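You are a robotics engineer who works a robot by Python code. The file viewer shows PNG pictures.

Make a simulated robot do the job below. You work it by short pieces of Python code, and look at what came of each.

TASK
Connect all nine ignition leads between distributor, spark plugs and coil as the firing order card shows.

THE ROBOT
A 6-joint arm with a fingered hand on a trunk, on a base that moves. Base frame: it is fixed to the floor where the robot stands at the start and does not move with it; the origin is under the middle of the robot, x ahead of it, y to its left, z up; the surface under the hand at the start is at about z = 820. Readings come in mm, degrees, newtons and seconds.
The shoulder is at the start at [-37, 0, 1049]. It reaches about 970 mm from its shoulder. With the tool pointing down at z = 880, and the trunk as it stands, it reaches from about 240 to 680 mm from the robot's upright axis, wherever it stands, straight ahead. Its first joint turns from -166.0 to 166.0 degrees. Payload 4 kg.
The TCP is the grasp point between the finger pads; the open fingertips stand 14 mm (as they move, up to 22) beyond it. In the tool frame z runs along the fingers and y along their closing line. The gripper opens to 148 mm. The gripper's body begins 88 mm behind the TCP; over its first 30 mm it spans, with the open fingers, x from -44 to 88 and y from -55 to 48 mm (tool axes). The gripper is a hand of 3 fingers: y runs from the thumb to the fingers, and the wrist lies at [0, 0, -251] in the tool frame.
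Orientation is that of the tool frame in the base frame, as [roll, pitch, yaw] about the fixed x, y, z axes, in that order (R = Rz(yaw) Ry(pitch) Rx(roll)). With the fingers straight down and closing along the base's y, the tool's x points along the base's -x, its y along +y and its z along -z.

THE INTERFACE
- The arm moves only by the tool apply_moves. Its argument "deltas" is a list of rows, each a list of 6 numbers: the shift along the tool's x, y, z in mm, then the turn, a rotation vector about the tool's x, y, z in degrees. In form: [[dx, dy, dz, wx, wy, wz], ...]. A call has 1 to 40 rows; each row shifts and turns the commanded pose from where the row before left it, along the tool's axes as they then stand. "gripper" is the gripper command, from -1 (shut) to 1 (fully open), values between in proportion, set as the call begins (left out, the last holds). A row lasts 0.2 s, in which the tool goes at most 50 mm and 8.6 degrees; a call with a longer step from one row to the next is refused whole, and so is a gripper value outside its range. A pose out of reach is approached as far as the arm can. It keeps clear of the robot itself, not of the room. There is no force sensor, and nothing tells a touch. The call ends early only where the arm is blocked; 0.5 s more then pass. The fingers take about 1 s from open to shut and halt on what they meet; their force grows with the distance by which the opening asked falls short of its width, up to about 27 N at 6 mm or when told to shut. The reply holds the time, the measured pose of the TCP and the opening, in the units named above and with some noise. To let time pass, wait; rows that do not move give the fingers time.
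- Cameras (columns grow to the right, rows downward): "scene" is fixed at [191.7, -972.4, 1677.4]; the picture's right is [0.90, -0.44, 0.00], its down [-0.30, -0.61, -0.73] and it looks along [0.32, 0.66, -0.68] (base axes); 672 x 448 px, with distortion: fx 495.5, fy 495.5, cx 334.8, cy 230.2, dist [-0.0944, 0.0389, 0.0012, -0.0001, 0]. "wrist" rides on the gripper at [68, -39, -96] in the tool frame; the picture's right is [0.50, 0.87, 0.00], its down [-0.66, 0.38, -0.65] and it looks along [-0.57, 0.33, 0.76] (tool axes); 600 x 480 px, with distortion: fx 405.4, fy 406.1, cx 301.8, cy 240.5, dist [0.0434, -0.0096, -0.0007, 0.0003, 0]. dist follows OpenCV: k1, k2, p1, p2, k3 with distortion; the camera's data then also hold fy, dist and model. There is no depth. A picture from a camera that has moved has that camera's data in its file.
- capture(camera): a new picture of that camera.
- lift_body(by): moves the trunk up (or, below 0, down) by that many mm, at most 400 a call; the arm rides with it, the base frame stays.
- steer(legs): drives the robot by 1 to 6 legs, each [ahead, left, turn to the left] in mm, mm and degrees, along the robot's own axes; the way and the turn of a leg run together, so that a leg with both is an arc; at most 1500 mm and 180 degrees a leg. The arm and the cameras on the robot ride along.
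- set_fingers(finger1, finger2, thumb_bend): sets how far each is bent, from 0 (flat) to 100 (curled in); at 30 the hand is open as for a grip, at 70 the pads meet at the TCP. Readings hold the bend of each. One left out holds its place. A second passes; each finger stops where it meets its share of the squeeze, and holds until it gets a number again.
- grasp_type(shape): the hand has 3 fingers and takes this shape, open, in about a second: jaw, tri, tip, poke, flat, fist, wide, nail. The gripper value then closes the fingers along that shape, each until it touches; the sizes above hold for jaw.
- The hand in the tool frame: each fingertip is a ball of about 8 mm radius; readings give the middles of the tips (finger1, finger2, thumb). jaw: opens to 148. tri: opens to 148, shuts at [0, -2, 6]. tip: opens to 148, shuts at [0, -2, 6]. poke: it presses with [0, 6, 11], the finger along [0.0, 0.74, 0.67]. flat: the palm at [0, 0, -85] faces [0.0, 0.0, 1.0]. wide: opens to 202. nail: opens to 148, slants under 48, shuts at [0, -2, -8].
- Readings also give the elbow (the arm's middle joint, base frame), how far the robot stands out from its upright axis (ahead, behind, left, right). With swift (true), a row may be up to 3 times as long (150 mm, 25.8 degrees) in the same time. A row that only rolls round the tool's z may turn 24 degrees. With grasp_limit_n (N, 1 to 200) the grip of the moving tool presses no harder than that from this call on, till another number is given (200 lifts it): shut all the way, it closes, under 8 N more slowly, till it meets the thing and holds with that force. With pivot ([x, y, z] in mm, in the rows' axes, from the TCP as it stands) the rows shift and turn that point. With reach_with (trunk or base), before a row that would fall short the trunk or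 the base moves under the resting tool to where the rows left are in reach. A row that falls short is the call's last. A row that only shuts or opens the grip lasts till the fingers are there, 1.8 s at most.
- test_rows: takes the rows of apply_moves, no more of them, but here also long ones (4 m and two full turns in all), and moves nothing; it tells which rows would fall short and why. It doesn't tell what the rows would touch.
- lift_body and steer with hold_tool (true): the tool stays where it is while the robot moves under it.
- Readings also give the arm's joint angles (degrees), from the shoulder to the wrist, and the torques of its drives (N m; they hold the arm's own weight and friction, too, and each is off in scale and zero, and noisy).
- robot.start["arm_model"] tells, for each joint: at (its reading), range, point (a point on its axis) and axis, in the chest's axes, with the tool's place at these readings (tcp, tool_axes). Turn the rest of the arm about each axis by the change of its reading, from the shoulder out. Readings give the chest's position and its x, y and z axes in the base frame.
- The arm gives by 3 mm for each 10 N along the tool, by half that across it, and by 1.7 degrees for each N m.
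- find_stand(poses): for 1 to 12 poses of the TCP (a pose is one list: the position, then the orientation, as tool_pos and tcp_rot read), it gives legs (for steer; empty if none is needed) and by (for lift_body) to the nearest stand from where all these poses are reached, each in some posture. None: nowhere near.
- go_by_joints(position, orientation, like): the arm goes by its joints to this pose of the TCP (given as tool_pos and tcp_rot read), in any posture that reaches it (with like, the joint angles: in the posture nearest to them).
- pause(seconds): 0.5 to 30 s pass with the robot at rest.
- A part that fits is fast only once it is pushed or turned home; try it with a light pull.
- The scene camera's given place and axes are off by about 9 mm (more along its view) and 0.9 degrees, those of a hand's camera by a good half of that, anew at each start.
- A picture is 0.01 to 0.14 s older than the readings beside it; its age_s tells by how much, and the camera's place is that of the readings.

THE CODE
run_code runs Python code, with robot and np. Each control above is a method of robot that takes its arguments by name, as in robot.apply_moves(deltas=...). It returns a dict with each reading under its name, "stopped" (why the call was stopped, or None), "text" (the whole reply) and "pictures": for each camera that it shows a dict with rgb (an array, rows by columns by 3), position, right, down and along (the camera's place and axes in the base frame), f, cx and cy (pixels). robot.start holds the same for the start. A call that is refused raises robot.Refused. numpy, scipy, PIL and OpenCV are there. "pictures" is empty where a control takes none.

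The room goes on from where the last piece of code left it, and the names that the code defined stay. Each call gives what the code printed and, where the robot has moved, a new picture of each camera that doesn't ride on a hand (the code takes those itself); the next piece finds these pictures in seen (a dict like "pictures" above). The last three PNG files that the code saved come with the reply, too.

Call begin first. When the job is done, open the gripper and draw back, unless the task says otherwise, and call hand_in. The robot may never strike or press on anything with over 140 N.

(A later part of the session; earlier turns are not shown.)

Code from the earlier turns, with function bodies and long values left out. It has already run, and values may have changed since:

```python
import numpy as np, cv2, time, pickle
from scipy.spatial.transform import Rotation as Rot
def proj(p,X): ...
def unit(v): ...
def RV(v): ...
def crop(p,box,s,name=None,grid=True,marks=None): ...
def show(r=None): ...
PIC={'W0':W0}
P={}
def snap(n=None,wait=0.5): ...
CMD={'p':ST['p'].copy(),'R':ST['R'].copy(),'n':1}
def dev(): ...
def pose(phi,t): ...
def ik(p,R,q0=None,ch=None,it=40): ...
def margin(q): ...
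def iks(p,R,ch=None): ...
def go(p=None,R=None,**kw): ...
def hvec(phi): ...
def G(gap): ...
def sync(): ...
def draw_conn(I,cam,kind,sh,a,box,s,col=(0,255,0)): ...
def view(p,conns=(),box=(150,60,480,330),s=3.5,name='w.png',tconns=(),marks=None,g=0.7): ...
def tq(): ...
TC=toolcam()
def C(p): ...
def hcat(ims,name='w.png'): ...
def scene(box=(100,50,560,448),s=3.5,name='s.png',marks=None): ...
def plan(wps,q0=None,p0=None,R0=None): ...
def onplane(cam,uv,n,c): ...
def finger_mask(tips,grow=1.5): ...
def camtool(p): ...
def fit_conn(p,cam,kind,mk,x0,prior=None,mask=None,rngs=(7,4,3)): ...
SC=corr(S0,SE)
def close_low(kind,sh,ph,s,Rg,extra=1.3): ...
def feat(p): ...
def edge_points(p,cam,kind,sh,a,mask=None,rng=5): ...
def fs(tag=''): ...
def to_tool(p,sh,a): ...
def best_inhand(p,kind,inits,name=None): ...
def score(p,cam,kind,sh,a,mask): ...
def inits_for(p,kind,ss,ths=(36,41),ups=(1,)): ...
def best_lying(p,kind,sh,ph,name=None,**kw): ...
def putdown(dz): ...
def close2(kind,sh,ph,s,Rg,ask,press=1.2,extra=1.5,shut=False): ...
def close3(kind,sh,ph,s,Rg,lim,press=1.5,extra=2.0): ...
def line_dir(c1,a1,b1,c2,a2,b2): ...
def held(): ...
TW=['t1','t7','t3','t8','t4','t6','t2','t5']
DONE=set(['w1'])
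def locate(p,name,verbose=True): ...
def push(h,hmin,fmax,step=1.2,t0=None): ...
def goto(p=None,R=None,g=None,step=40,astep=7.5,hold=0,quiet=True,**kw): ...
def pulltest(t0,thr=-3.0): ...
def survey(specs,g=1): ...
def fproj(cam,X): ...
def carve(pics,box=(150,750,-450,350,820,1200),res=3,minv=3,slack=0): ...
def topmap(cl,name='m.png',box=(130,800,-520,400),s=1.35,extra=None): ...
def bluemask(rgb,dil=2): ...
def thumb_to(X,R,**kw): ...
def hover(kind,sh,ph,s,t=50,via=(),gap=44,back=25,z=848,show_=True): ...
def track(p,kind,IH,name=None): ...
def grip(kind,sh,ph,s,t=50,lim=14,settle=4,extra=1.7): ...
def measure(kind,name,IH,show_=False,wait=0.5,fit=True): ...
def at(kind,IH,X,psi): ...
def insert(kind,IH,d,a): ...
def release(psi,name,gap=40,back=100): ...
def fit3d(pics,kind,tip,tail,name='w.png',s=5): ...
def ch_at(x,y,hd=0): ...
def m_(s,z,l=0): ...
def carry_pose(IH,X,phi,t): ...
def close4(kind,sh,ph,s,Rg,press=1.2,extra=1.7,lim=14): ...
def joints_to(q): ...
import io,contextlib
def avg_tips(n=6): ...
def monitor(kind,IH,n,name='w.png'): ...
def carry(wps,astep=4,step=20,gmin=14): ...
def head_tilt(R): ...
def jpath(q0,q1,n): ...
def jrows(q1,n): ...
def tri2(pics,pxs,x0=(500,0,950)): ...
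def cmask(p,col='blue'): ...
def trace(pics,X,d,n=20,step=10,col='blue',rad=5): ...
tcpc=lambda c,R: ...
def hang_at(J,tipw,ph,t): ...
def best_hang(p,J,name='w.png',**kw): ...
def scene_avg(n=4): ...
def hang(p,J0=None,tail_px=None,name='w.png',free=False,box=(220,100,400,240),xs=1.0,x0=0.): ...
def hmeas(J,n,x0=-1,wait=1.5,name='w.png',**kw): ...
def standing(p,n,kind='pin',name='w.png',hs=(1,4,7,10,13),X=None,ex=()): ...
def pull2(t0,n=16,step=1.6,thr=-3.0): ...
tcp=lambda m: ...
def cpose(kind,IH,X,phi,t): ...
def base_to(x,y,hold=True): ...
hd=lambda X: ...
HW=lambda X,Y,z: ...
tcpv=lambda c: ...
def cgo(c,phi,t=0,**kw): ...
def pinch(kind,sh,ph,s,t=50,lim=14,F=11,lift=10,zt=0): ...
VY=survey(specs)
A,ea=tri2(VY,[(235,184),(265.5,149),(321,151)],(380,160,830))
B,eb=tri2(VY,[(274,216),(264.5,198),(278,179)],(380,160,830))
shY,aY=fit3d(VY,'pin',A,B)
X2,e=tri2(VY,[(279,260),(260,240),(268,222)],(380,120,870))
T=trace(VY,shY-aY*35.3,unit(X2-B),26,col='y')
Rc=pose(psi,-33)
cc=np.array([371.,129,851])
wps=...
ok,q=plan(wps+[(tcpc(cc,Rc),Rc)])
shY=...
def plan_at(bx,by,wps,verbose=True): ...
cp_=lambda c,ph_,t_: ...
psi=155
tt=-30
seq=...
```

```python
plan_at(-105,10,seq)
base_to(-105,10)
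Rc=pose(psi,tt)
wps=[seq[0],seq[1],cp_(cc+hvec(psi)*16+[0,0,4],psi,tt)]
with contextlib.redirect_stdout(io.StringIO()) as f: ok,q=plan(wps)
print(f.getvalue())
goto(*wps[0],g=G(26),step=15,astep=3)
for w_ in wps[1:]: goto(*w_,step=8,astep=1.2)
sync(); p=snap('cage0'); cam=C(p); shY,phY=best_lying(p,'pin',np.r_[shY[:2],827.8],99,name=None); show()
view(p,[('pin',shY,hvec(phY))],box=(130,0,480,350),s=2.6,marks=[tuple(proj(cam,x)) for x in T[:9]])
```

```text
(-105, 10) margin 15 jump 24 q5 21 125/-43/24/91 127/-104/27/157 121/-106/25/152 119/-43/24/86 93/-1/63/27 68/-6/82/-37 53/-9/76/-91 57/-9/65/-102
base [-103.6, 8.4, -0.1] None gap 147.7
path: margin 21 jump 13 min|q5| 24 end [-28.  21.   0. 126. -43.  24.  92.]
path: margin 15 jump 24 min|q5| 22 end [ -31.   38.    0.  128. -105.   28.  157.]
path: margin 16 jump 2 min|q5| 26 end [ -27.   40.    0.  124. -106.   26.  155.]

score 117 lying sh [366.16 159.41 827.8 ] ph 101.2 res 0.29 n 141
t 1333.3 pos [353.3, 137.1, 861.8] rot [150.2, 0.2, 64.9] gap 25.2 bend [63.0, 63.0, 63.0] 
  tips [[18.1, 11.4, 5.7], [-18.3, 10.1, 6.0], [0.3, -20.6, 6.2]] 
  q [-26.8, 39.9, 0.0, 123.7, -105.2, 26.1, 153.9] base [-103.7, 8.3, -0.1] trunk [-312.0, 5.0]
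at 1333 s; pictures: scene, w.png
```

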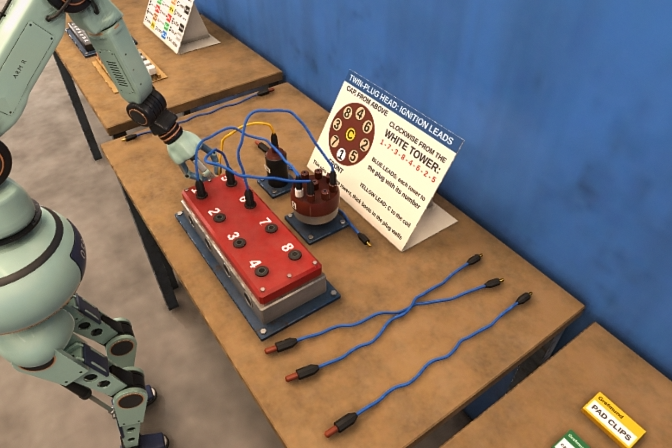

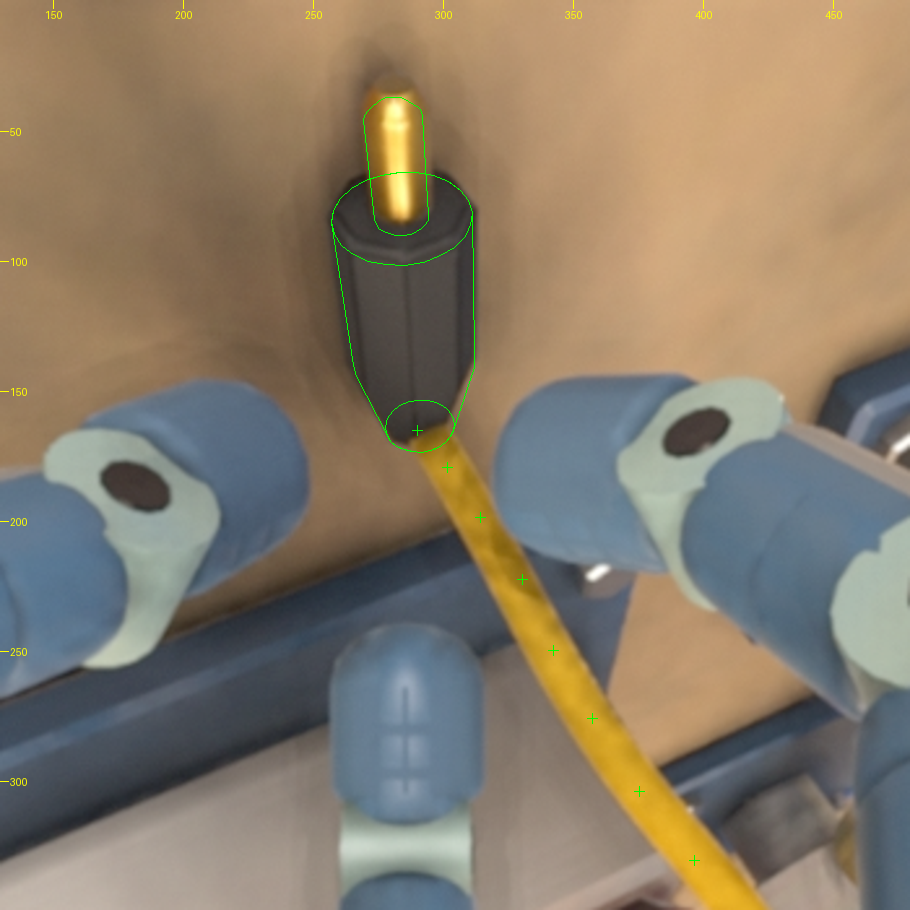

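```python
cc=np.array([371.3,127.8,850])
goto(*cp_(cc,psi,tt),g=G(22),step=3,hold=2); print(dev()[0]); p=snap('cage1'); I1=view(p,box=(170,40,420,330),s=2.2,name=None)
goto(g=-1,grasp_limit_n=10,hold=6); fs('shut')
goto(CMD['p']+[-3,2,50],step=4,g=-1,grasp_limit_n=18); p=snap('cage2',1.5); fs(); I2=view(p,box=(170,40,420,330),s=2.2,name=None); hcat([I1,I2])
```

```text
[ 0.42  1.53 -0.6 ]
shut 0.0 [69.0, 68.0, 70.0] [[7.2, 3.5, 7.4], [-10.1, 5.5, 7.2], [-0.2, -7.1, 7.0]]
 0.0 [70.0, 68.0, 70.0] [[6.6, 3.2, 7.0], [-9.3, 4.8, 6.8], [-0.2, -7.1, 7.0]]
at 1342 s; pictures: scene, w.png
```

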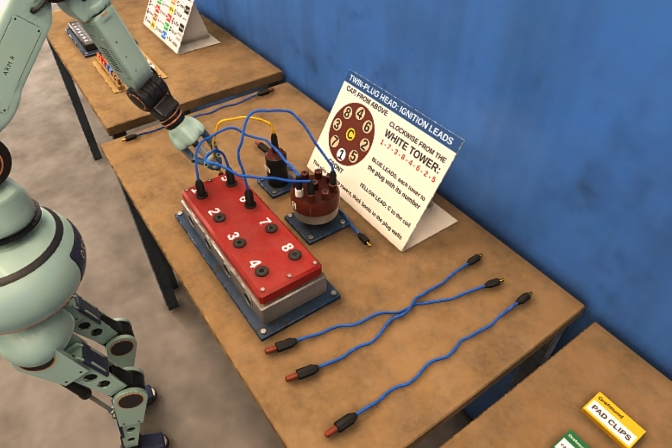

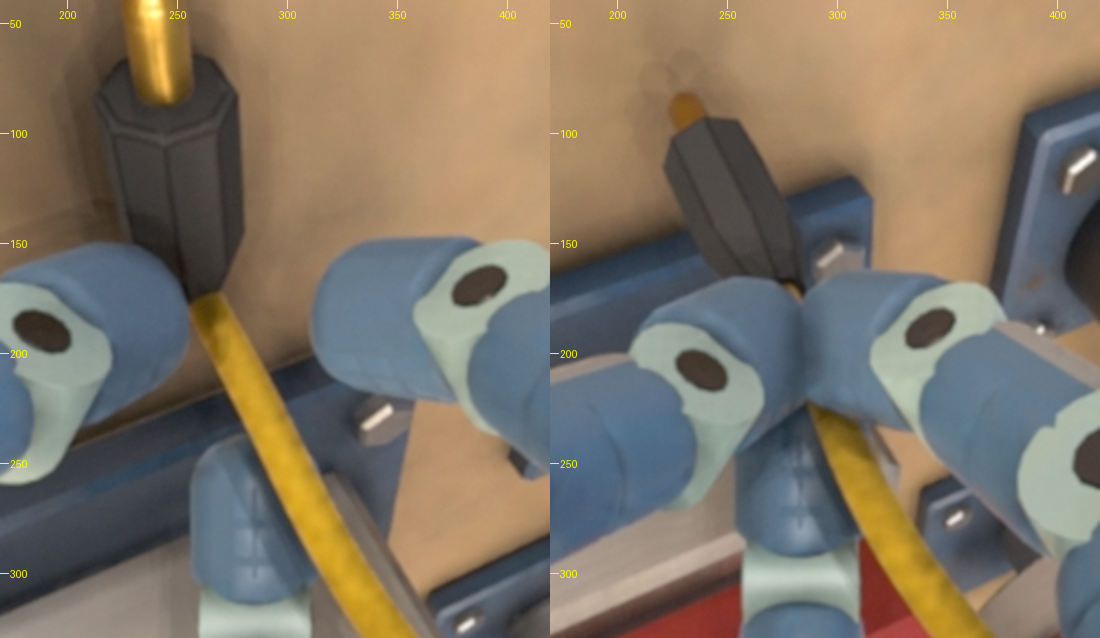

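```python
wps=[cp_([352,165,990],psi,-20),cp_([375,140,1125],165,0),cp_([450,10,1135],215,8),cp_([535,-55,1100],265,10),cp_([550,-80,1060],279,10)]
with contextlib.redirect_stdout(io.StringIO()) as f: ok,q=plan(wps)
print(f.getvalue())
goto(*wps[0],step=8,astep=1.2); 
for w_ in wps[1:]: goto(*w_,step=12,astep=3); fs()
sync(); p=snap('c',2); view(p,box=(100,0,500,400),s=2.2)
scene(box=(170,20,400,240),s=4,name='s.png');
```

```text
path: margin 25 jump 21 min|q5| 23 end [-27.  22.   0. 118. -38.  29.  84.]
path: margin 33 jump 17 min|q5| 34 end [-16.  18.   0.  93.  -1.  65.  31.]
path: margin 34 jump 7 min|q5| 66 end [ -2.  32.   0.  70.  -5.  81. -32.]
path: margin 34 jump 5 min|q5| 80 end [  2.  44.   0.  52. -10.  80. -85.]
path: margin 39 jump 8 min|q5| 72 end [   4.   47.    0.   54.  -10.   72. -100.]

 0.0 [70.0, 68.0, 70.0] [[6.6, 3.2, 7.0], [-9.0, 4.4, 7.3], [-0.2, -7.1, 7.0]]
 0.0 [70.0, 69.0, 70.0] [[5.5, 3.8, 7.2], [-9.0, 4.4, 7.3], [-0.2, -7.1, 7.0]]
 0.0 [70.0, 71.0, 70.0] [[4.3, 5.4, 6.5], [-7.2, 0.6, 6.2], [-0.2, -7.1, 7.0]]
 0.0 [70.0, 71.0, 70.0] [[4.3, 5.4, 6.5], [-7.2, 0.6, 6.2], [-0.2, -7.1, 7.0]]
at 1360 s; pictures: scene, w.png, s.png
```

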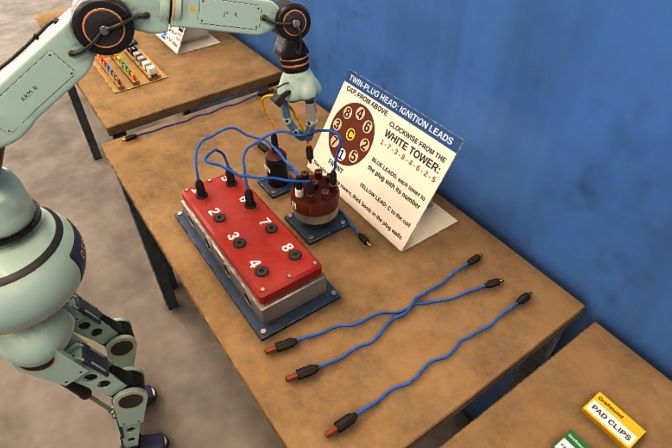

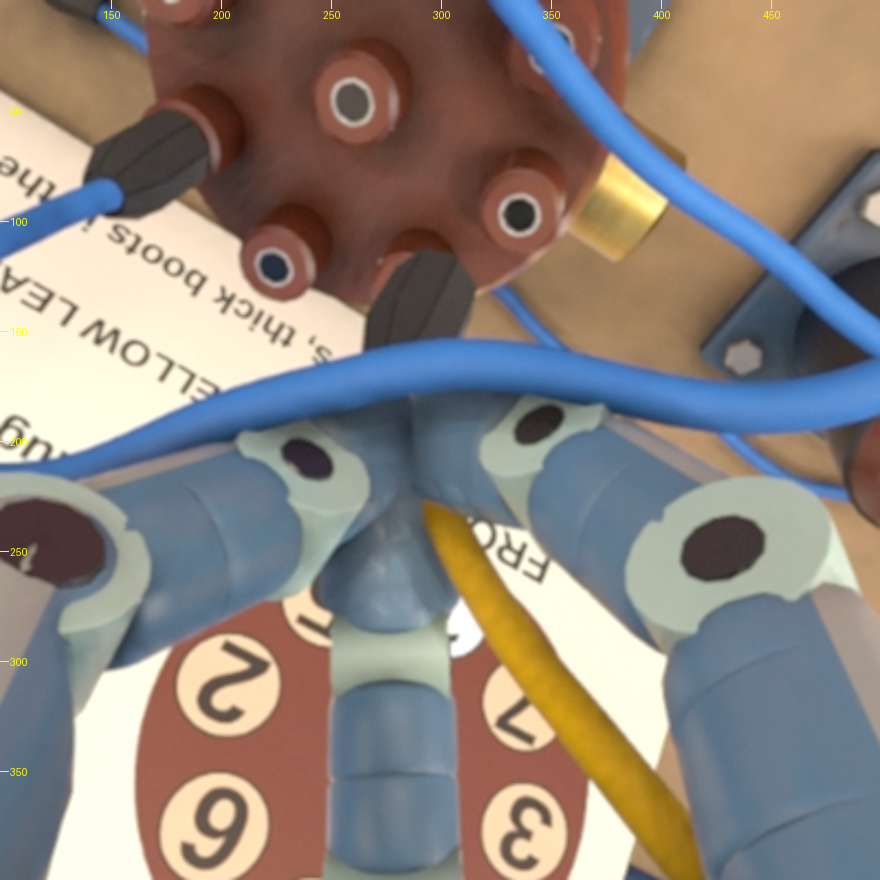

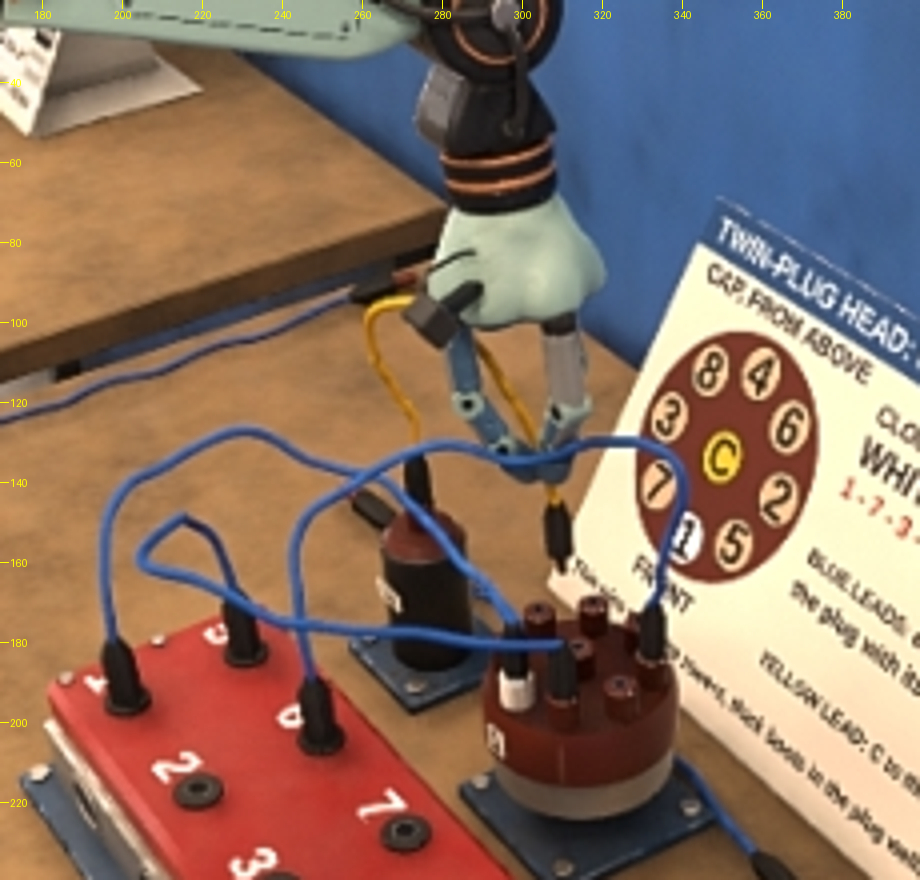

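```python
goto(*cp_([580,-25,1050],272,14),step=6,astep=2); p=snap('c',1.5); view(p,box=(100,0,500,400),s=2); fs()
scene(box=(170,20,400,240),s=4,name='s.png');
```

```text
0.0 [70.0, 71.0, 70.0] [[4.3, 5.4, 6.5], [-7.2, 0.6, 6.2], [-0.2, -7.1, 7.0]]
at 1367 s; pictures: scene, w.png, s.png
```

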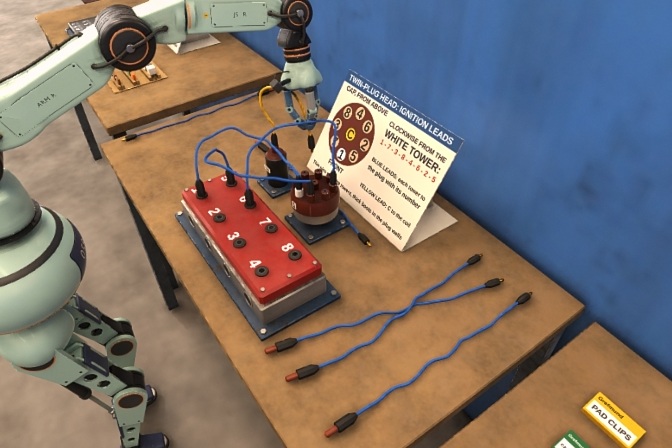

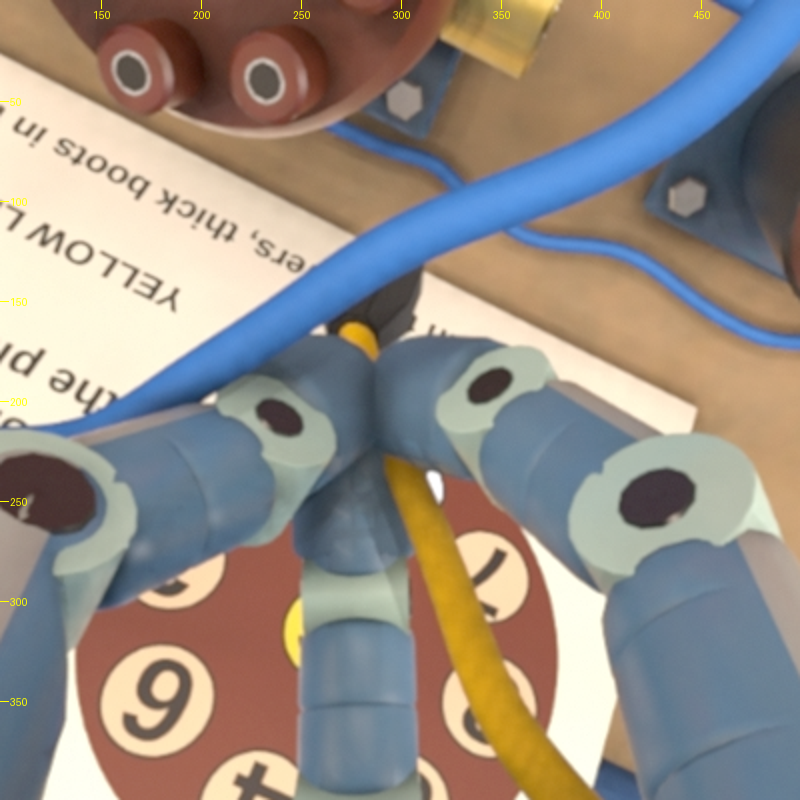

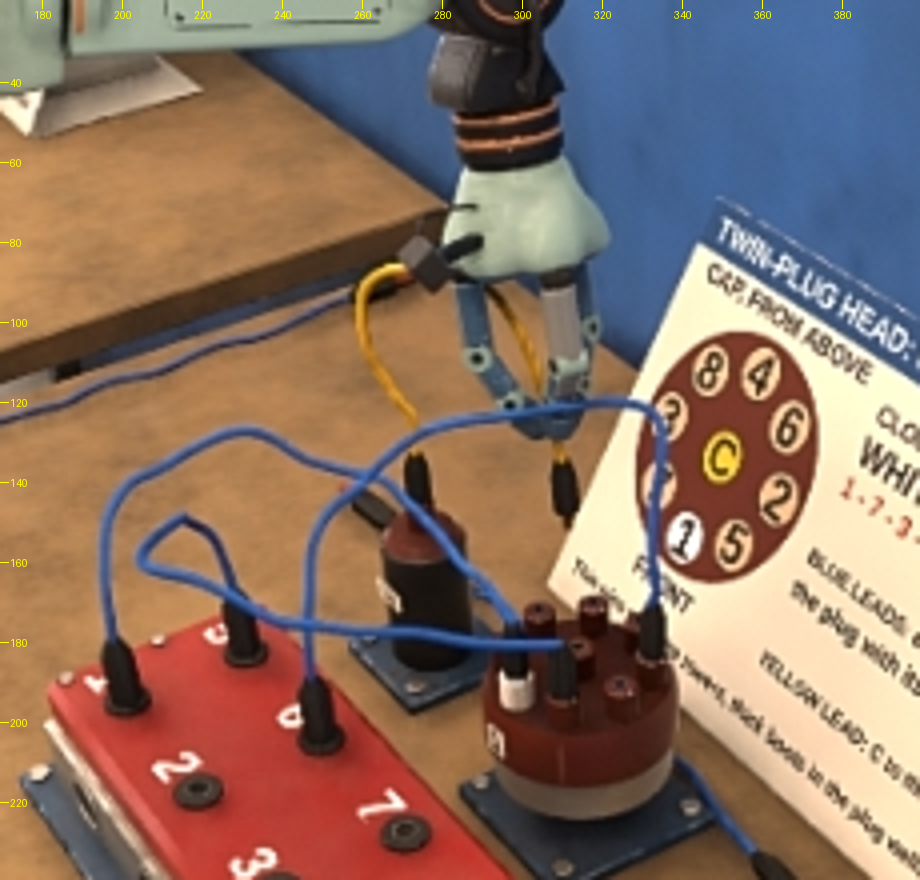

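```python
goto(*cp_([575,-35,1042],275,30),step=6,astep=2); fs()
goto(*cp_([552,-100,1042],279,28),step=6,astep=2); sync(); p=snap('c',1.5); view(p,box=(100,0,500,400),s=2); fs()
scene(box=(170,20,400,240),s=4,name='s.png');
```

```text
0.0 [70.0, 71.0, 70.0] [[4.3, 5.4, 6.5], [-7.2, 0.6, 6.2], [-0.2, -7.1, 7.0]]
 0.0 [70.0, 71.0, 70.0] [[4.3, 5.4, 6.5], [-7.2, 0.6, 6.2], [-0.2, -7.1, 7.0]]
at 1374 s; pictures: scene, w.png, s.png
```

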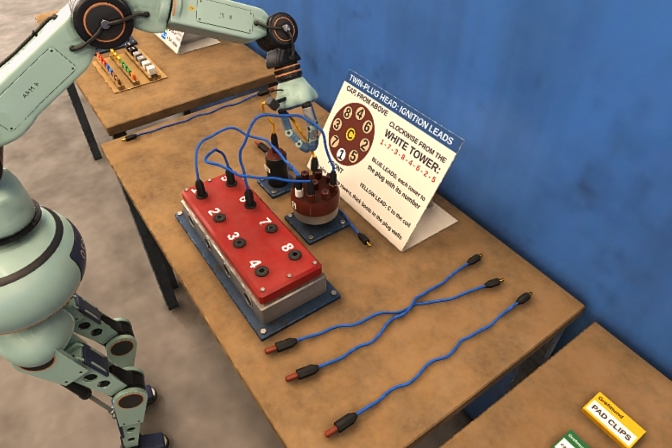

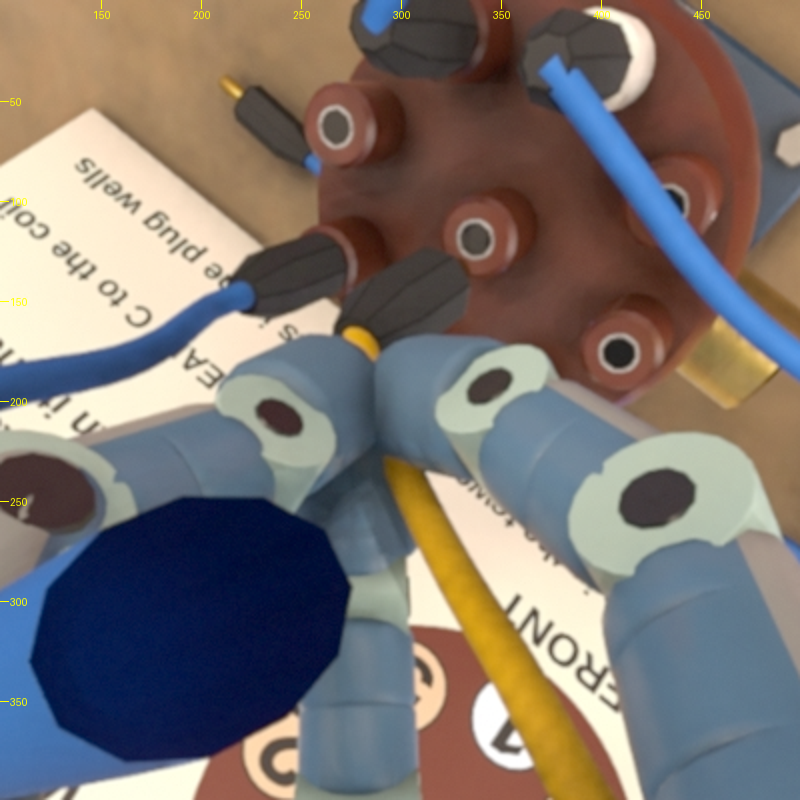

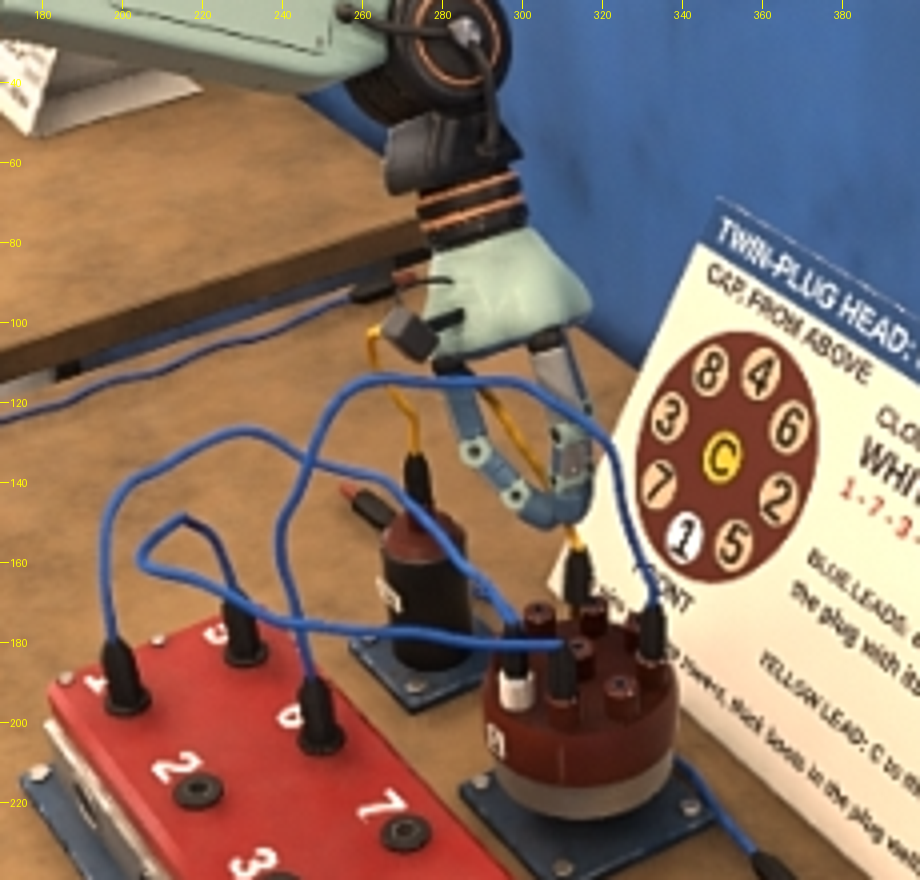

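```python
def scene_check(J,n,name='s.png'):
    p=PIC['hang']; cam,t,R=camtool(p); ps=scene_avg(); c=proj(SC,P[n]); ims=[]
    for dx in (2.5,0,-2.5):
        los=unit(J-TC['position']); Jk=J+los*dx/los[0]; shw=t+R@Jk-[0,0,35.3]
        box=np.array([round(c[0])-17,round(c[1])-38,round(c[0])+18,round(c[1])+12]); SC2=dict(SC); SC2['cx']=SC['cx']+0.6; SC2['cy']=SC['cy']-0.6
        I=crop(ps['rgb'],box,12,marks=[tuple(proj(SC2,P[k])) for k in TW+['tC'] if k not in DONE]); draw_conn(I,SC2,'pin',shw,np.array([0,0,-1.]),box,12); ims.append(I)
    hcat(ims,name)
J=onplane(TC,(277,168),[1,0,0],0.); print(J)
J,d=hmeas(J,'tC',x0=0,wait=0.5,name=None)
goto(CMD['p']+d+[0,0,12],step=3)
J,d=hmeas(J,'tC',x0=0); scene_check(J,'tC')
```

```text
[ 0.   -3.39 28.69]
hang J [-0.08 -3.38 28.56] ang [-0.01  0.01] res 0.14 n 81 score 62 tip world [ 553.76 -113.71  974.44]
rings [('t3', np.float64(4.29)), ('t2', np.float64(4.28)), ('tC', np.float64(4.27))] off [ 0.38  0.92 -1.19] rms 0.25
tip-socket [ 3.37  5.01 18.51]
hang J [ 0.01 -4.27 25.76] ang [0. 0.] res 0.12 n 72 score 55 tip world [ 550.51 -118.8   971.7 ]
rings [('t3', np.float64(4.32)), ('t2', np.float64(4.31)), ('tC', np.float64(4.32))] off [0.54 0.16 0.02] rms 0.10
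tip-socket [-0.04  0.68 14.55]
at 1380 s; pictures: scene, w.png, s.png
```

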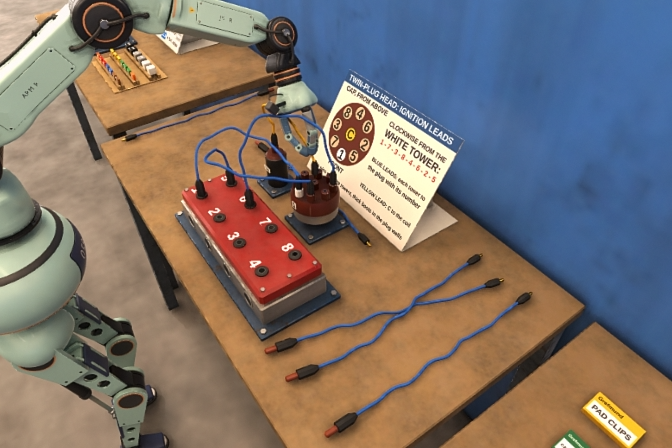

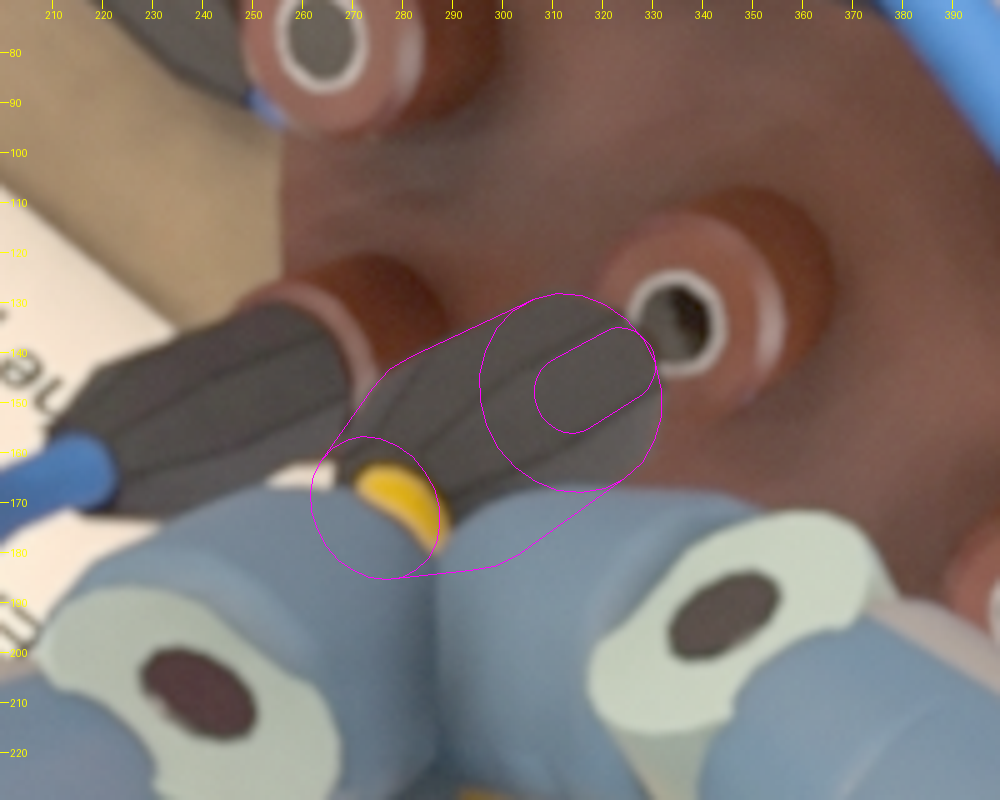

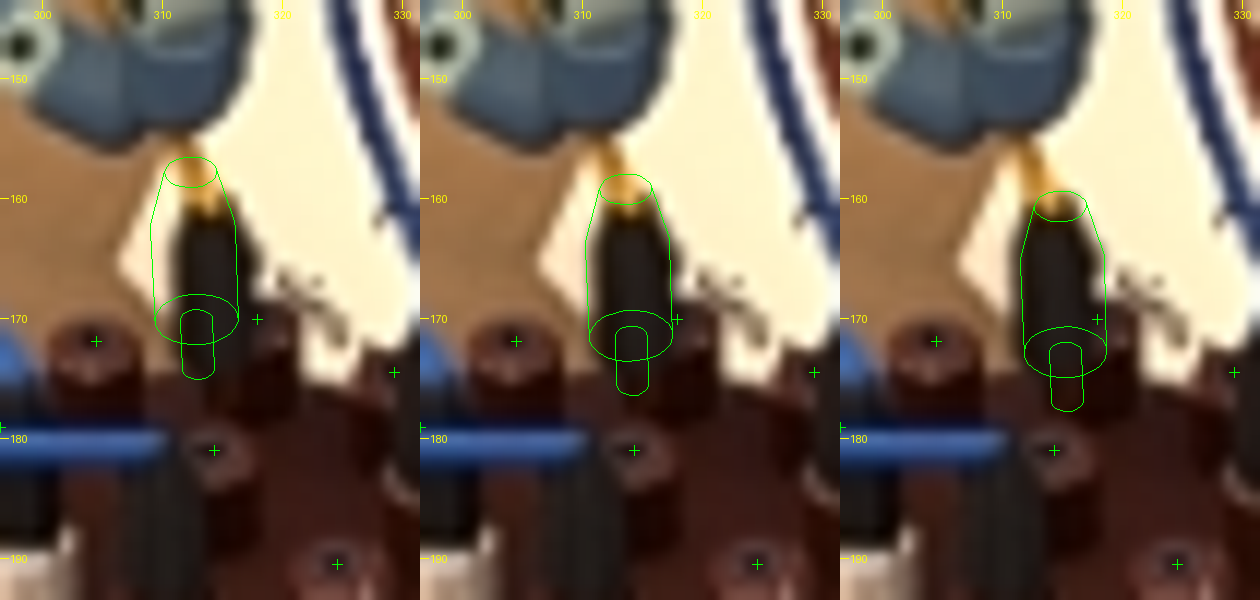

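```python
goto(CMD['p']+[-0.4,-0.5,-6],step=2)
h,t0=push(6,-8,2.8,step=1.5)
p=snap('push1'); x,X=standing(p,'tC'); fs()
```

```text
3.1:(0,0,0.6) 1.6:(-0,0,-0.4) 0.1:(0,0,-0.2) -1.4:(0,-0,0.2) -2.9:(1,-0,0.4) -4.4:(0,-0,1.7) -5.9:(0,-0,1.7) -7.4:(-0,0,2.3) -8.9:(0,-0,2.2)
standing: shoulder 0.4 above, lean (x,y) -1.1 -3.7 deg, off [-0.01 -0.01] score 44 | others [(35, np.float64(8.3)), (35, np.float64(8.3)), (34, np.float64(8.4)), (34, np.float64(8.3))]
 0.0 [70.0, 71.0, 70.0] [[4.3, 5.4, 6.5], [-6.5, 0.3, 5.8], [-0.2, -7.1, 7.0]]
at 1388 s; pictures: scene, w.png
```

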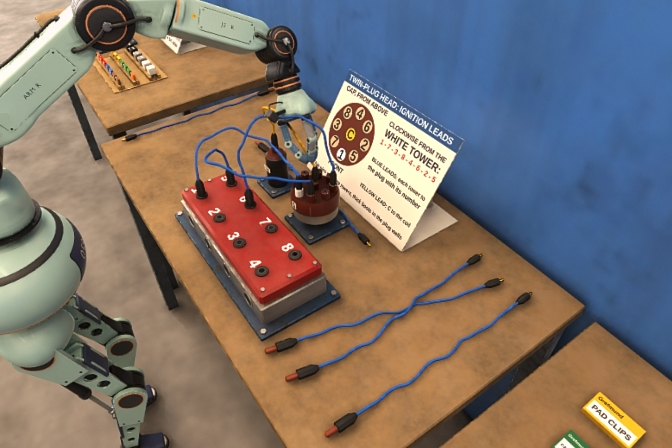

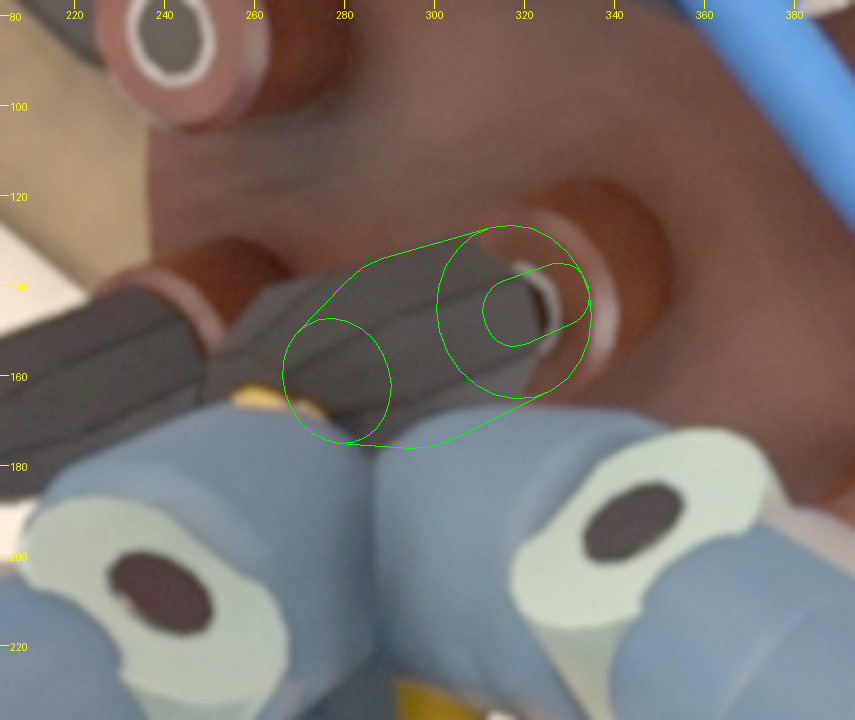

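```python
def standing(p,n,kind='pin',name='w.png',hs=(1,4,7,10,13),X=None,leans=((0,0),)):
    cam=C(p); 
    if X is None:
        had=n in DONE; DONE.add(n); X=locate(p,n,False)
        if not had: DONE.discard(n)
    if X is None: X=P[n].copy()
    def mk(x):
        a=unit(np.array([-np.radians(x[1]),-np.radians(x[2]),-1.])); return X+np.r_[x[3:5],0]-a*x[0],a
    prior=lambda x:np.array([x[1]/8,x[2]/8,x[3]/.5,x[4]/.5]); mask=finger_mask(p['tips']); res=[]
    for h_ in hs:
      for l in leans:
        x,E,r=fit_conn(p,cam,kind,mk,np.r_[h_,l,0,0.],prior,mask,rngs=(6,3,2)); res.append((score(p,cam,kind,*mk(x),mask),x))
    res.sort(key=lambda r:-r[0]); sc,x=res[0]
    print('standing: shoulder %.1f above, lean (x,y) %.1f %.1f deg'%tuple(x[:3]),'score %.0f'%sc,'| others',[(round(s),float(round(y[0],1)),float(round(y[1])),float(round(y[2]))) for s,y in res[1:5]])
    if name:
        c=proj(cam,X+[0,0,20]); view(p,[(kind,)+mk(x)],box=(c[0]-95,c[1]-80,c[0]+95,c[1]+80),s=4.5,name=name,g=0.55)
    return x,X
x,X=standing(PIC['push1'],'tC',hs=(8,11),leans=((0,-4),(0,-8)))
scene(box=(280,135,350,205),s=10,name='s.png');
```

```text
standing: shoulder 12.6 above, lean (x,y) -0.8 -4.4 deg score 42 | others [(41, 12.5, -1.0, -4.0), (40, 12.6, -1.0, -4.0), (35, 8.5, -2.0, -3.0)]
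at 1388 s; pictures: w.png, s.png
```

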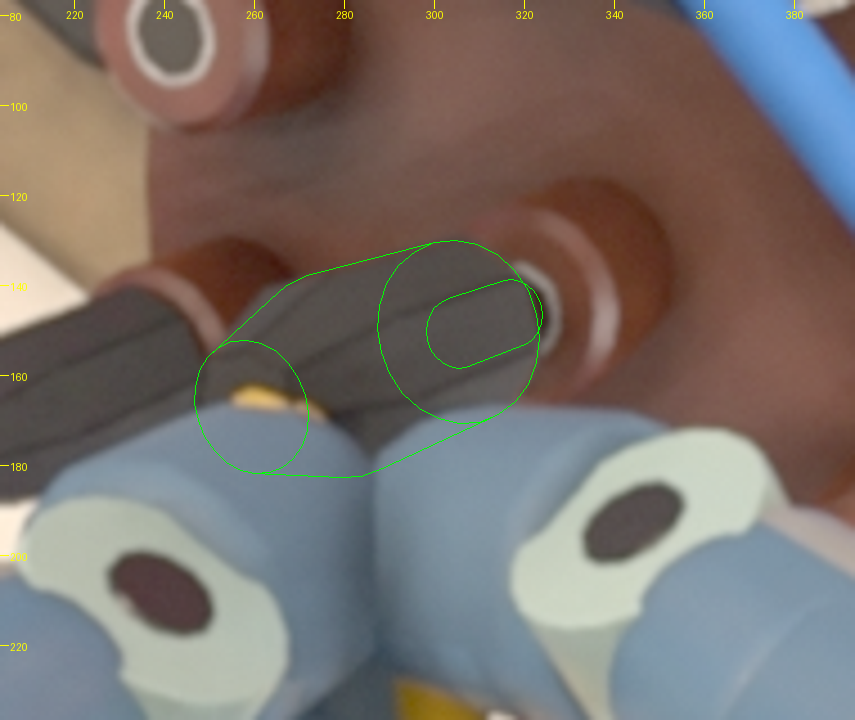

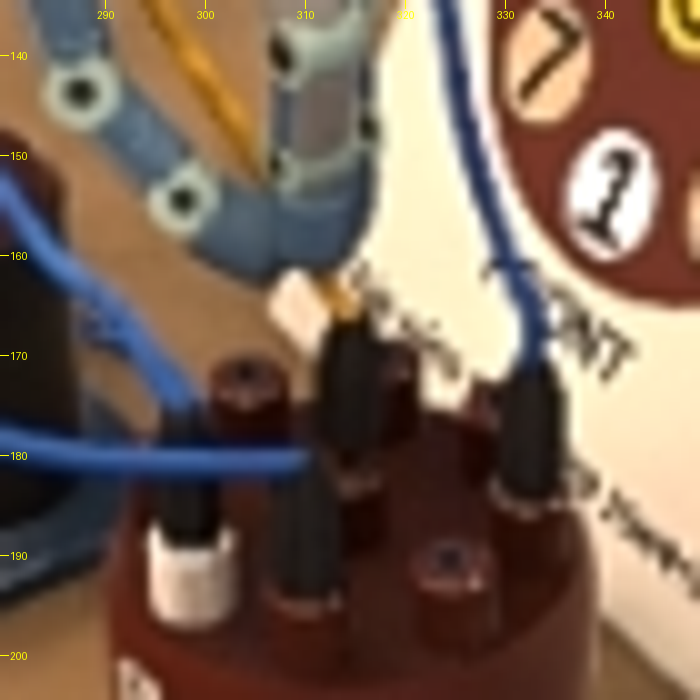

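```python
goto(CMD['p']+[0.3,3.8,-0.5],step=2)
h,t0=push(h-.5,-16,4,step=1.2,t0=t0)
p=snap('push2'); x,X=standing(p,'tC',hs=(8,10,12),X=X); fs()
```

```text
-10.6:(0,-0,2.5) -11.8:(0,0,2.8) -13.0:(0,-0,2.5) -14.2:(1,-0,2.5) -15.4:(0,-0,3.1) -16.6:(0,0,3.1)
standing: shoulder 10.7 above, lean (x,y) -1.8 -1.6 deg score 44 | others [(44, 10.6, -2.0, -2.0), (44, 10.7, -2.0, -2.0)]
 0.0 [70.0, 71.0, 70.0] [[4.3, 5.4, 6.5], [-7.0, 0.3, 5.8], [-0.2, -7.1, 7.0]]
at 1391 s; pictures: scene, w.png
```

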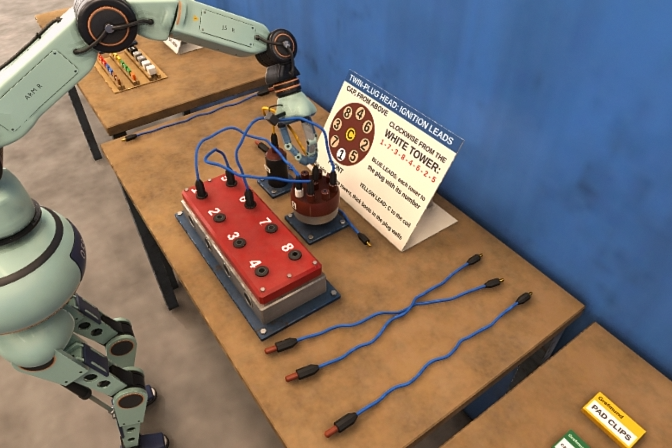

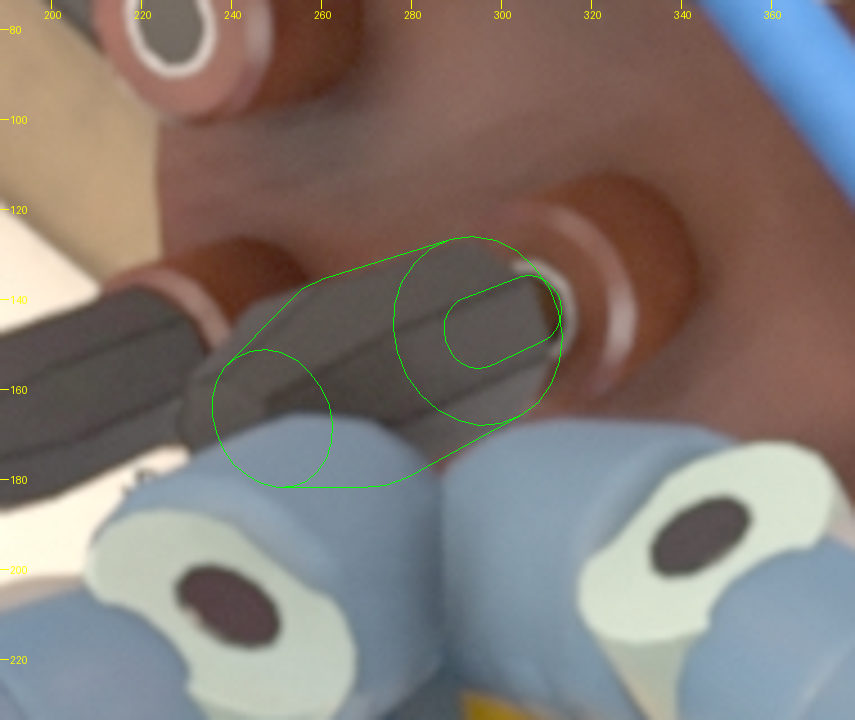

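```python
def tips_rel(p,X):
    cam,t,R=camtool(p); return np.round([t+R@q-X for q in p['tips']],1)
print(tips_rel(PIC['push2'],X))
print('t6 case',tips_rel(PIC['push3'],P['t6']+[0.9,0.6,0]),tips_rel(PIC['push4'],P['t6']+[0.9,0.6,0]))
scene(box=(280,135,350,205),s=10,name='s.png');
```

```text
[[-8.8 20.9 48.8]
 [ 3.  18.5 51.9]
 [-2.6 10.5 54.3]]
t6 case [[-13.7  18.3  34.7]
 [  0.3  24.7  32.8]
 [ -4.5  12.   38.9]] [[-14.4  17.5  27.2]
 [ -0.4  23.9  25.2]
 [ -5.2  11.2  31.4]]
at 1391 s; pictures: s.png
```

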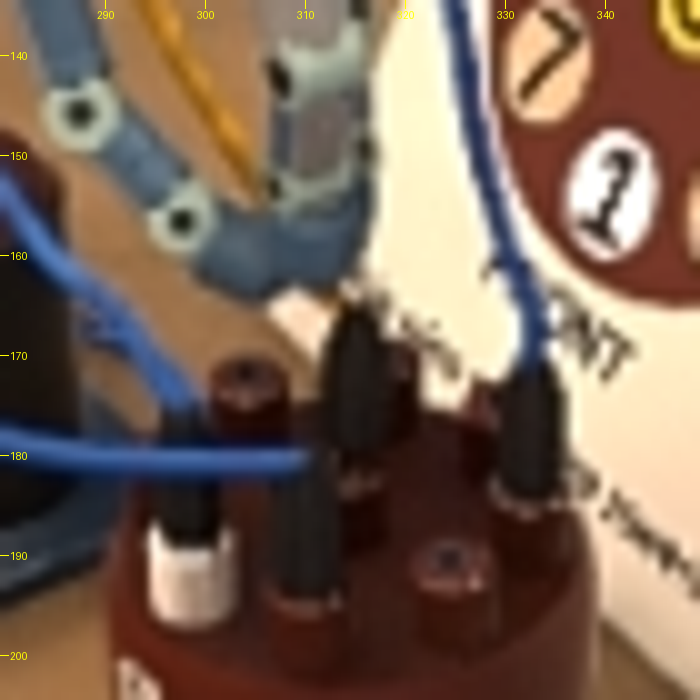

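```python
goto(CMD['p']+[0.5,1.5,-0.5],step=2)
h,t0=push(h-.5,-27,6,step=1.2,t0=t0)
p=snap('push3'); x,X=standing(p,'tC',hs=(7,9,11,13),X=X); fs(); print(tips_rel(p,X))
scene(box=(280,135,350,205),s=10,name='s.png');
```

```text
-18.3:(1,-0,3.9) -19.5:(1,-0,3.7) -20.7:(1,-0,4.0) -21.9:(1,-0,5.6) -23.1:(0,-1,5.5) -24.3:(0,0,5.8) -25.5:(-0,0,5.5) -26.7:(0,-1,6.0)
standing: shoulder 7.0 above, lean (x,y) 0.8 -1.3 deg score 56 | others [(56, 7.4, 1.0, -1.0), (54, 7.4, 1.0, -1.0), (52, 6.9, 1.0, -1.0)]
 0.0 [70.0, 71.0, 70.0] [[5.3, 4.4, 6.5], [-7.0, 0.3, 5.8], [-0.2, -7.1, 7.0]]
[[-9.6 22.  39.4]
 [ 3.1 20.7 42. ]
 [-2.6 12.7 44.4]]
at 1397 s; pictures: scene, w.png, s.png
```

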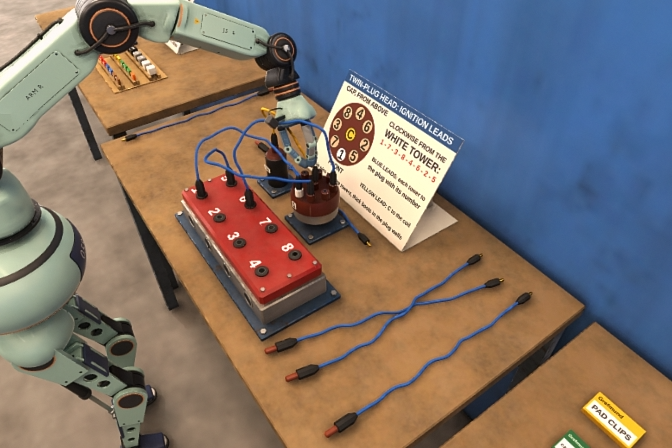

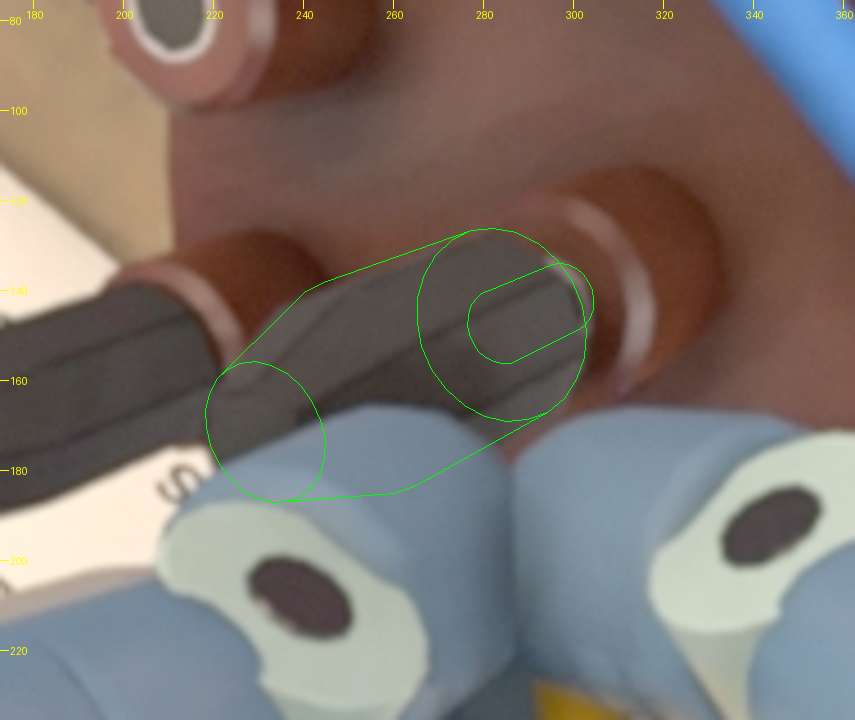

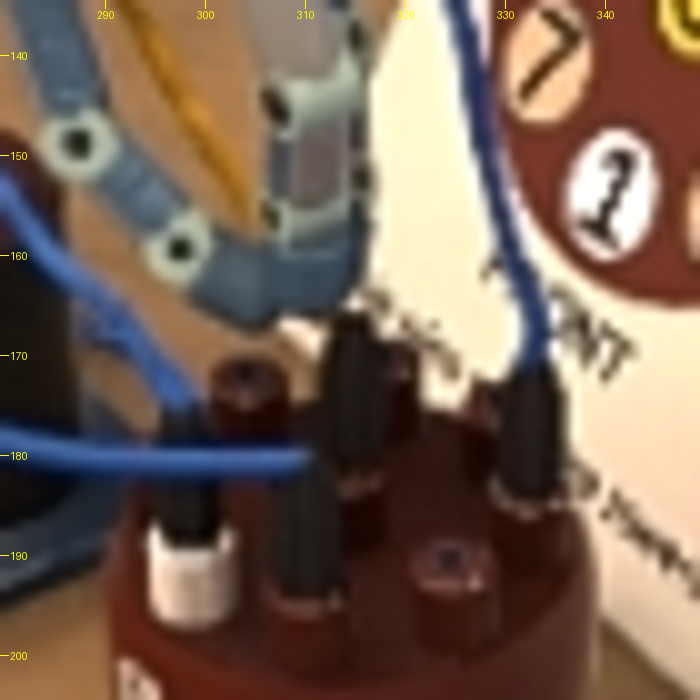

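```python
h,t0=push(h,-36,11,step=1.2,t0=t0)
goto(CMD['p']+[0,-1.5,-0.5],step=2)
h,t0=push(h-.5,-52,17,step=1.2,t0=t0)
p=snap('push4'); x,X=standing(p,'tC',hs=(0,2,4),X=X); fs(); print(tips_rel(p,X))
scene(box=(280,135,350,205),s=10,name='s.png');
```

```text
-27.9:(1,-1,6.0) -29.1:(0,-1,7.6) -30.3:(0,-0,8.2) -31.5:(0,-0,9.2) -32.7:(0,-0,9.5) -33.9:(0,0,9.8) -35.1:(0,-0,10.8) -36.3:(0,-0,12.0)
-38.0:(0,-1,12.3) -39.2:(-1,-0,13.9) -40.4:(-0,-0,14.3) -41.6:(-1,-0,14.8) -42.8:(-0,-1,12.5) -44.0:(-1,-1,13.4) -45.2:(-1,-1,15.5) -46.4:(-1,-1,16.4) -47.6:(-1,-1,17.1)
standing: shoulder 0.2 above, lean (x,y) -1.8 -0.3 deg score 45 | others [(44, 0.2, -2.0, 0.0), (44, 0.2, -2.0, 0.0)]
 0.0 [70.0, 71.0, 70.0] [[6.1, 3.7, 6.8], [-6.8, -0.3, 4.7], [-0.3, -4.7, 6.9]]
[[-10.2  19.9  22.7]
 [  2.9  19.4  26.5]
 [ -2.8  13.6  26.7]]
at 1406 s; pictures: scene, w.png, s.png
```

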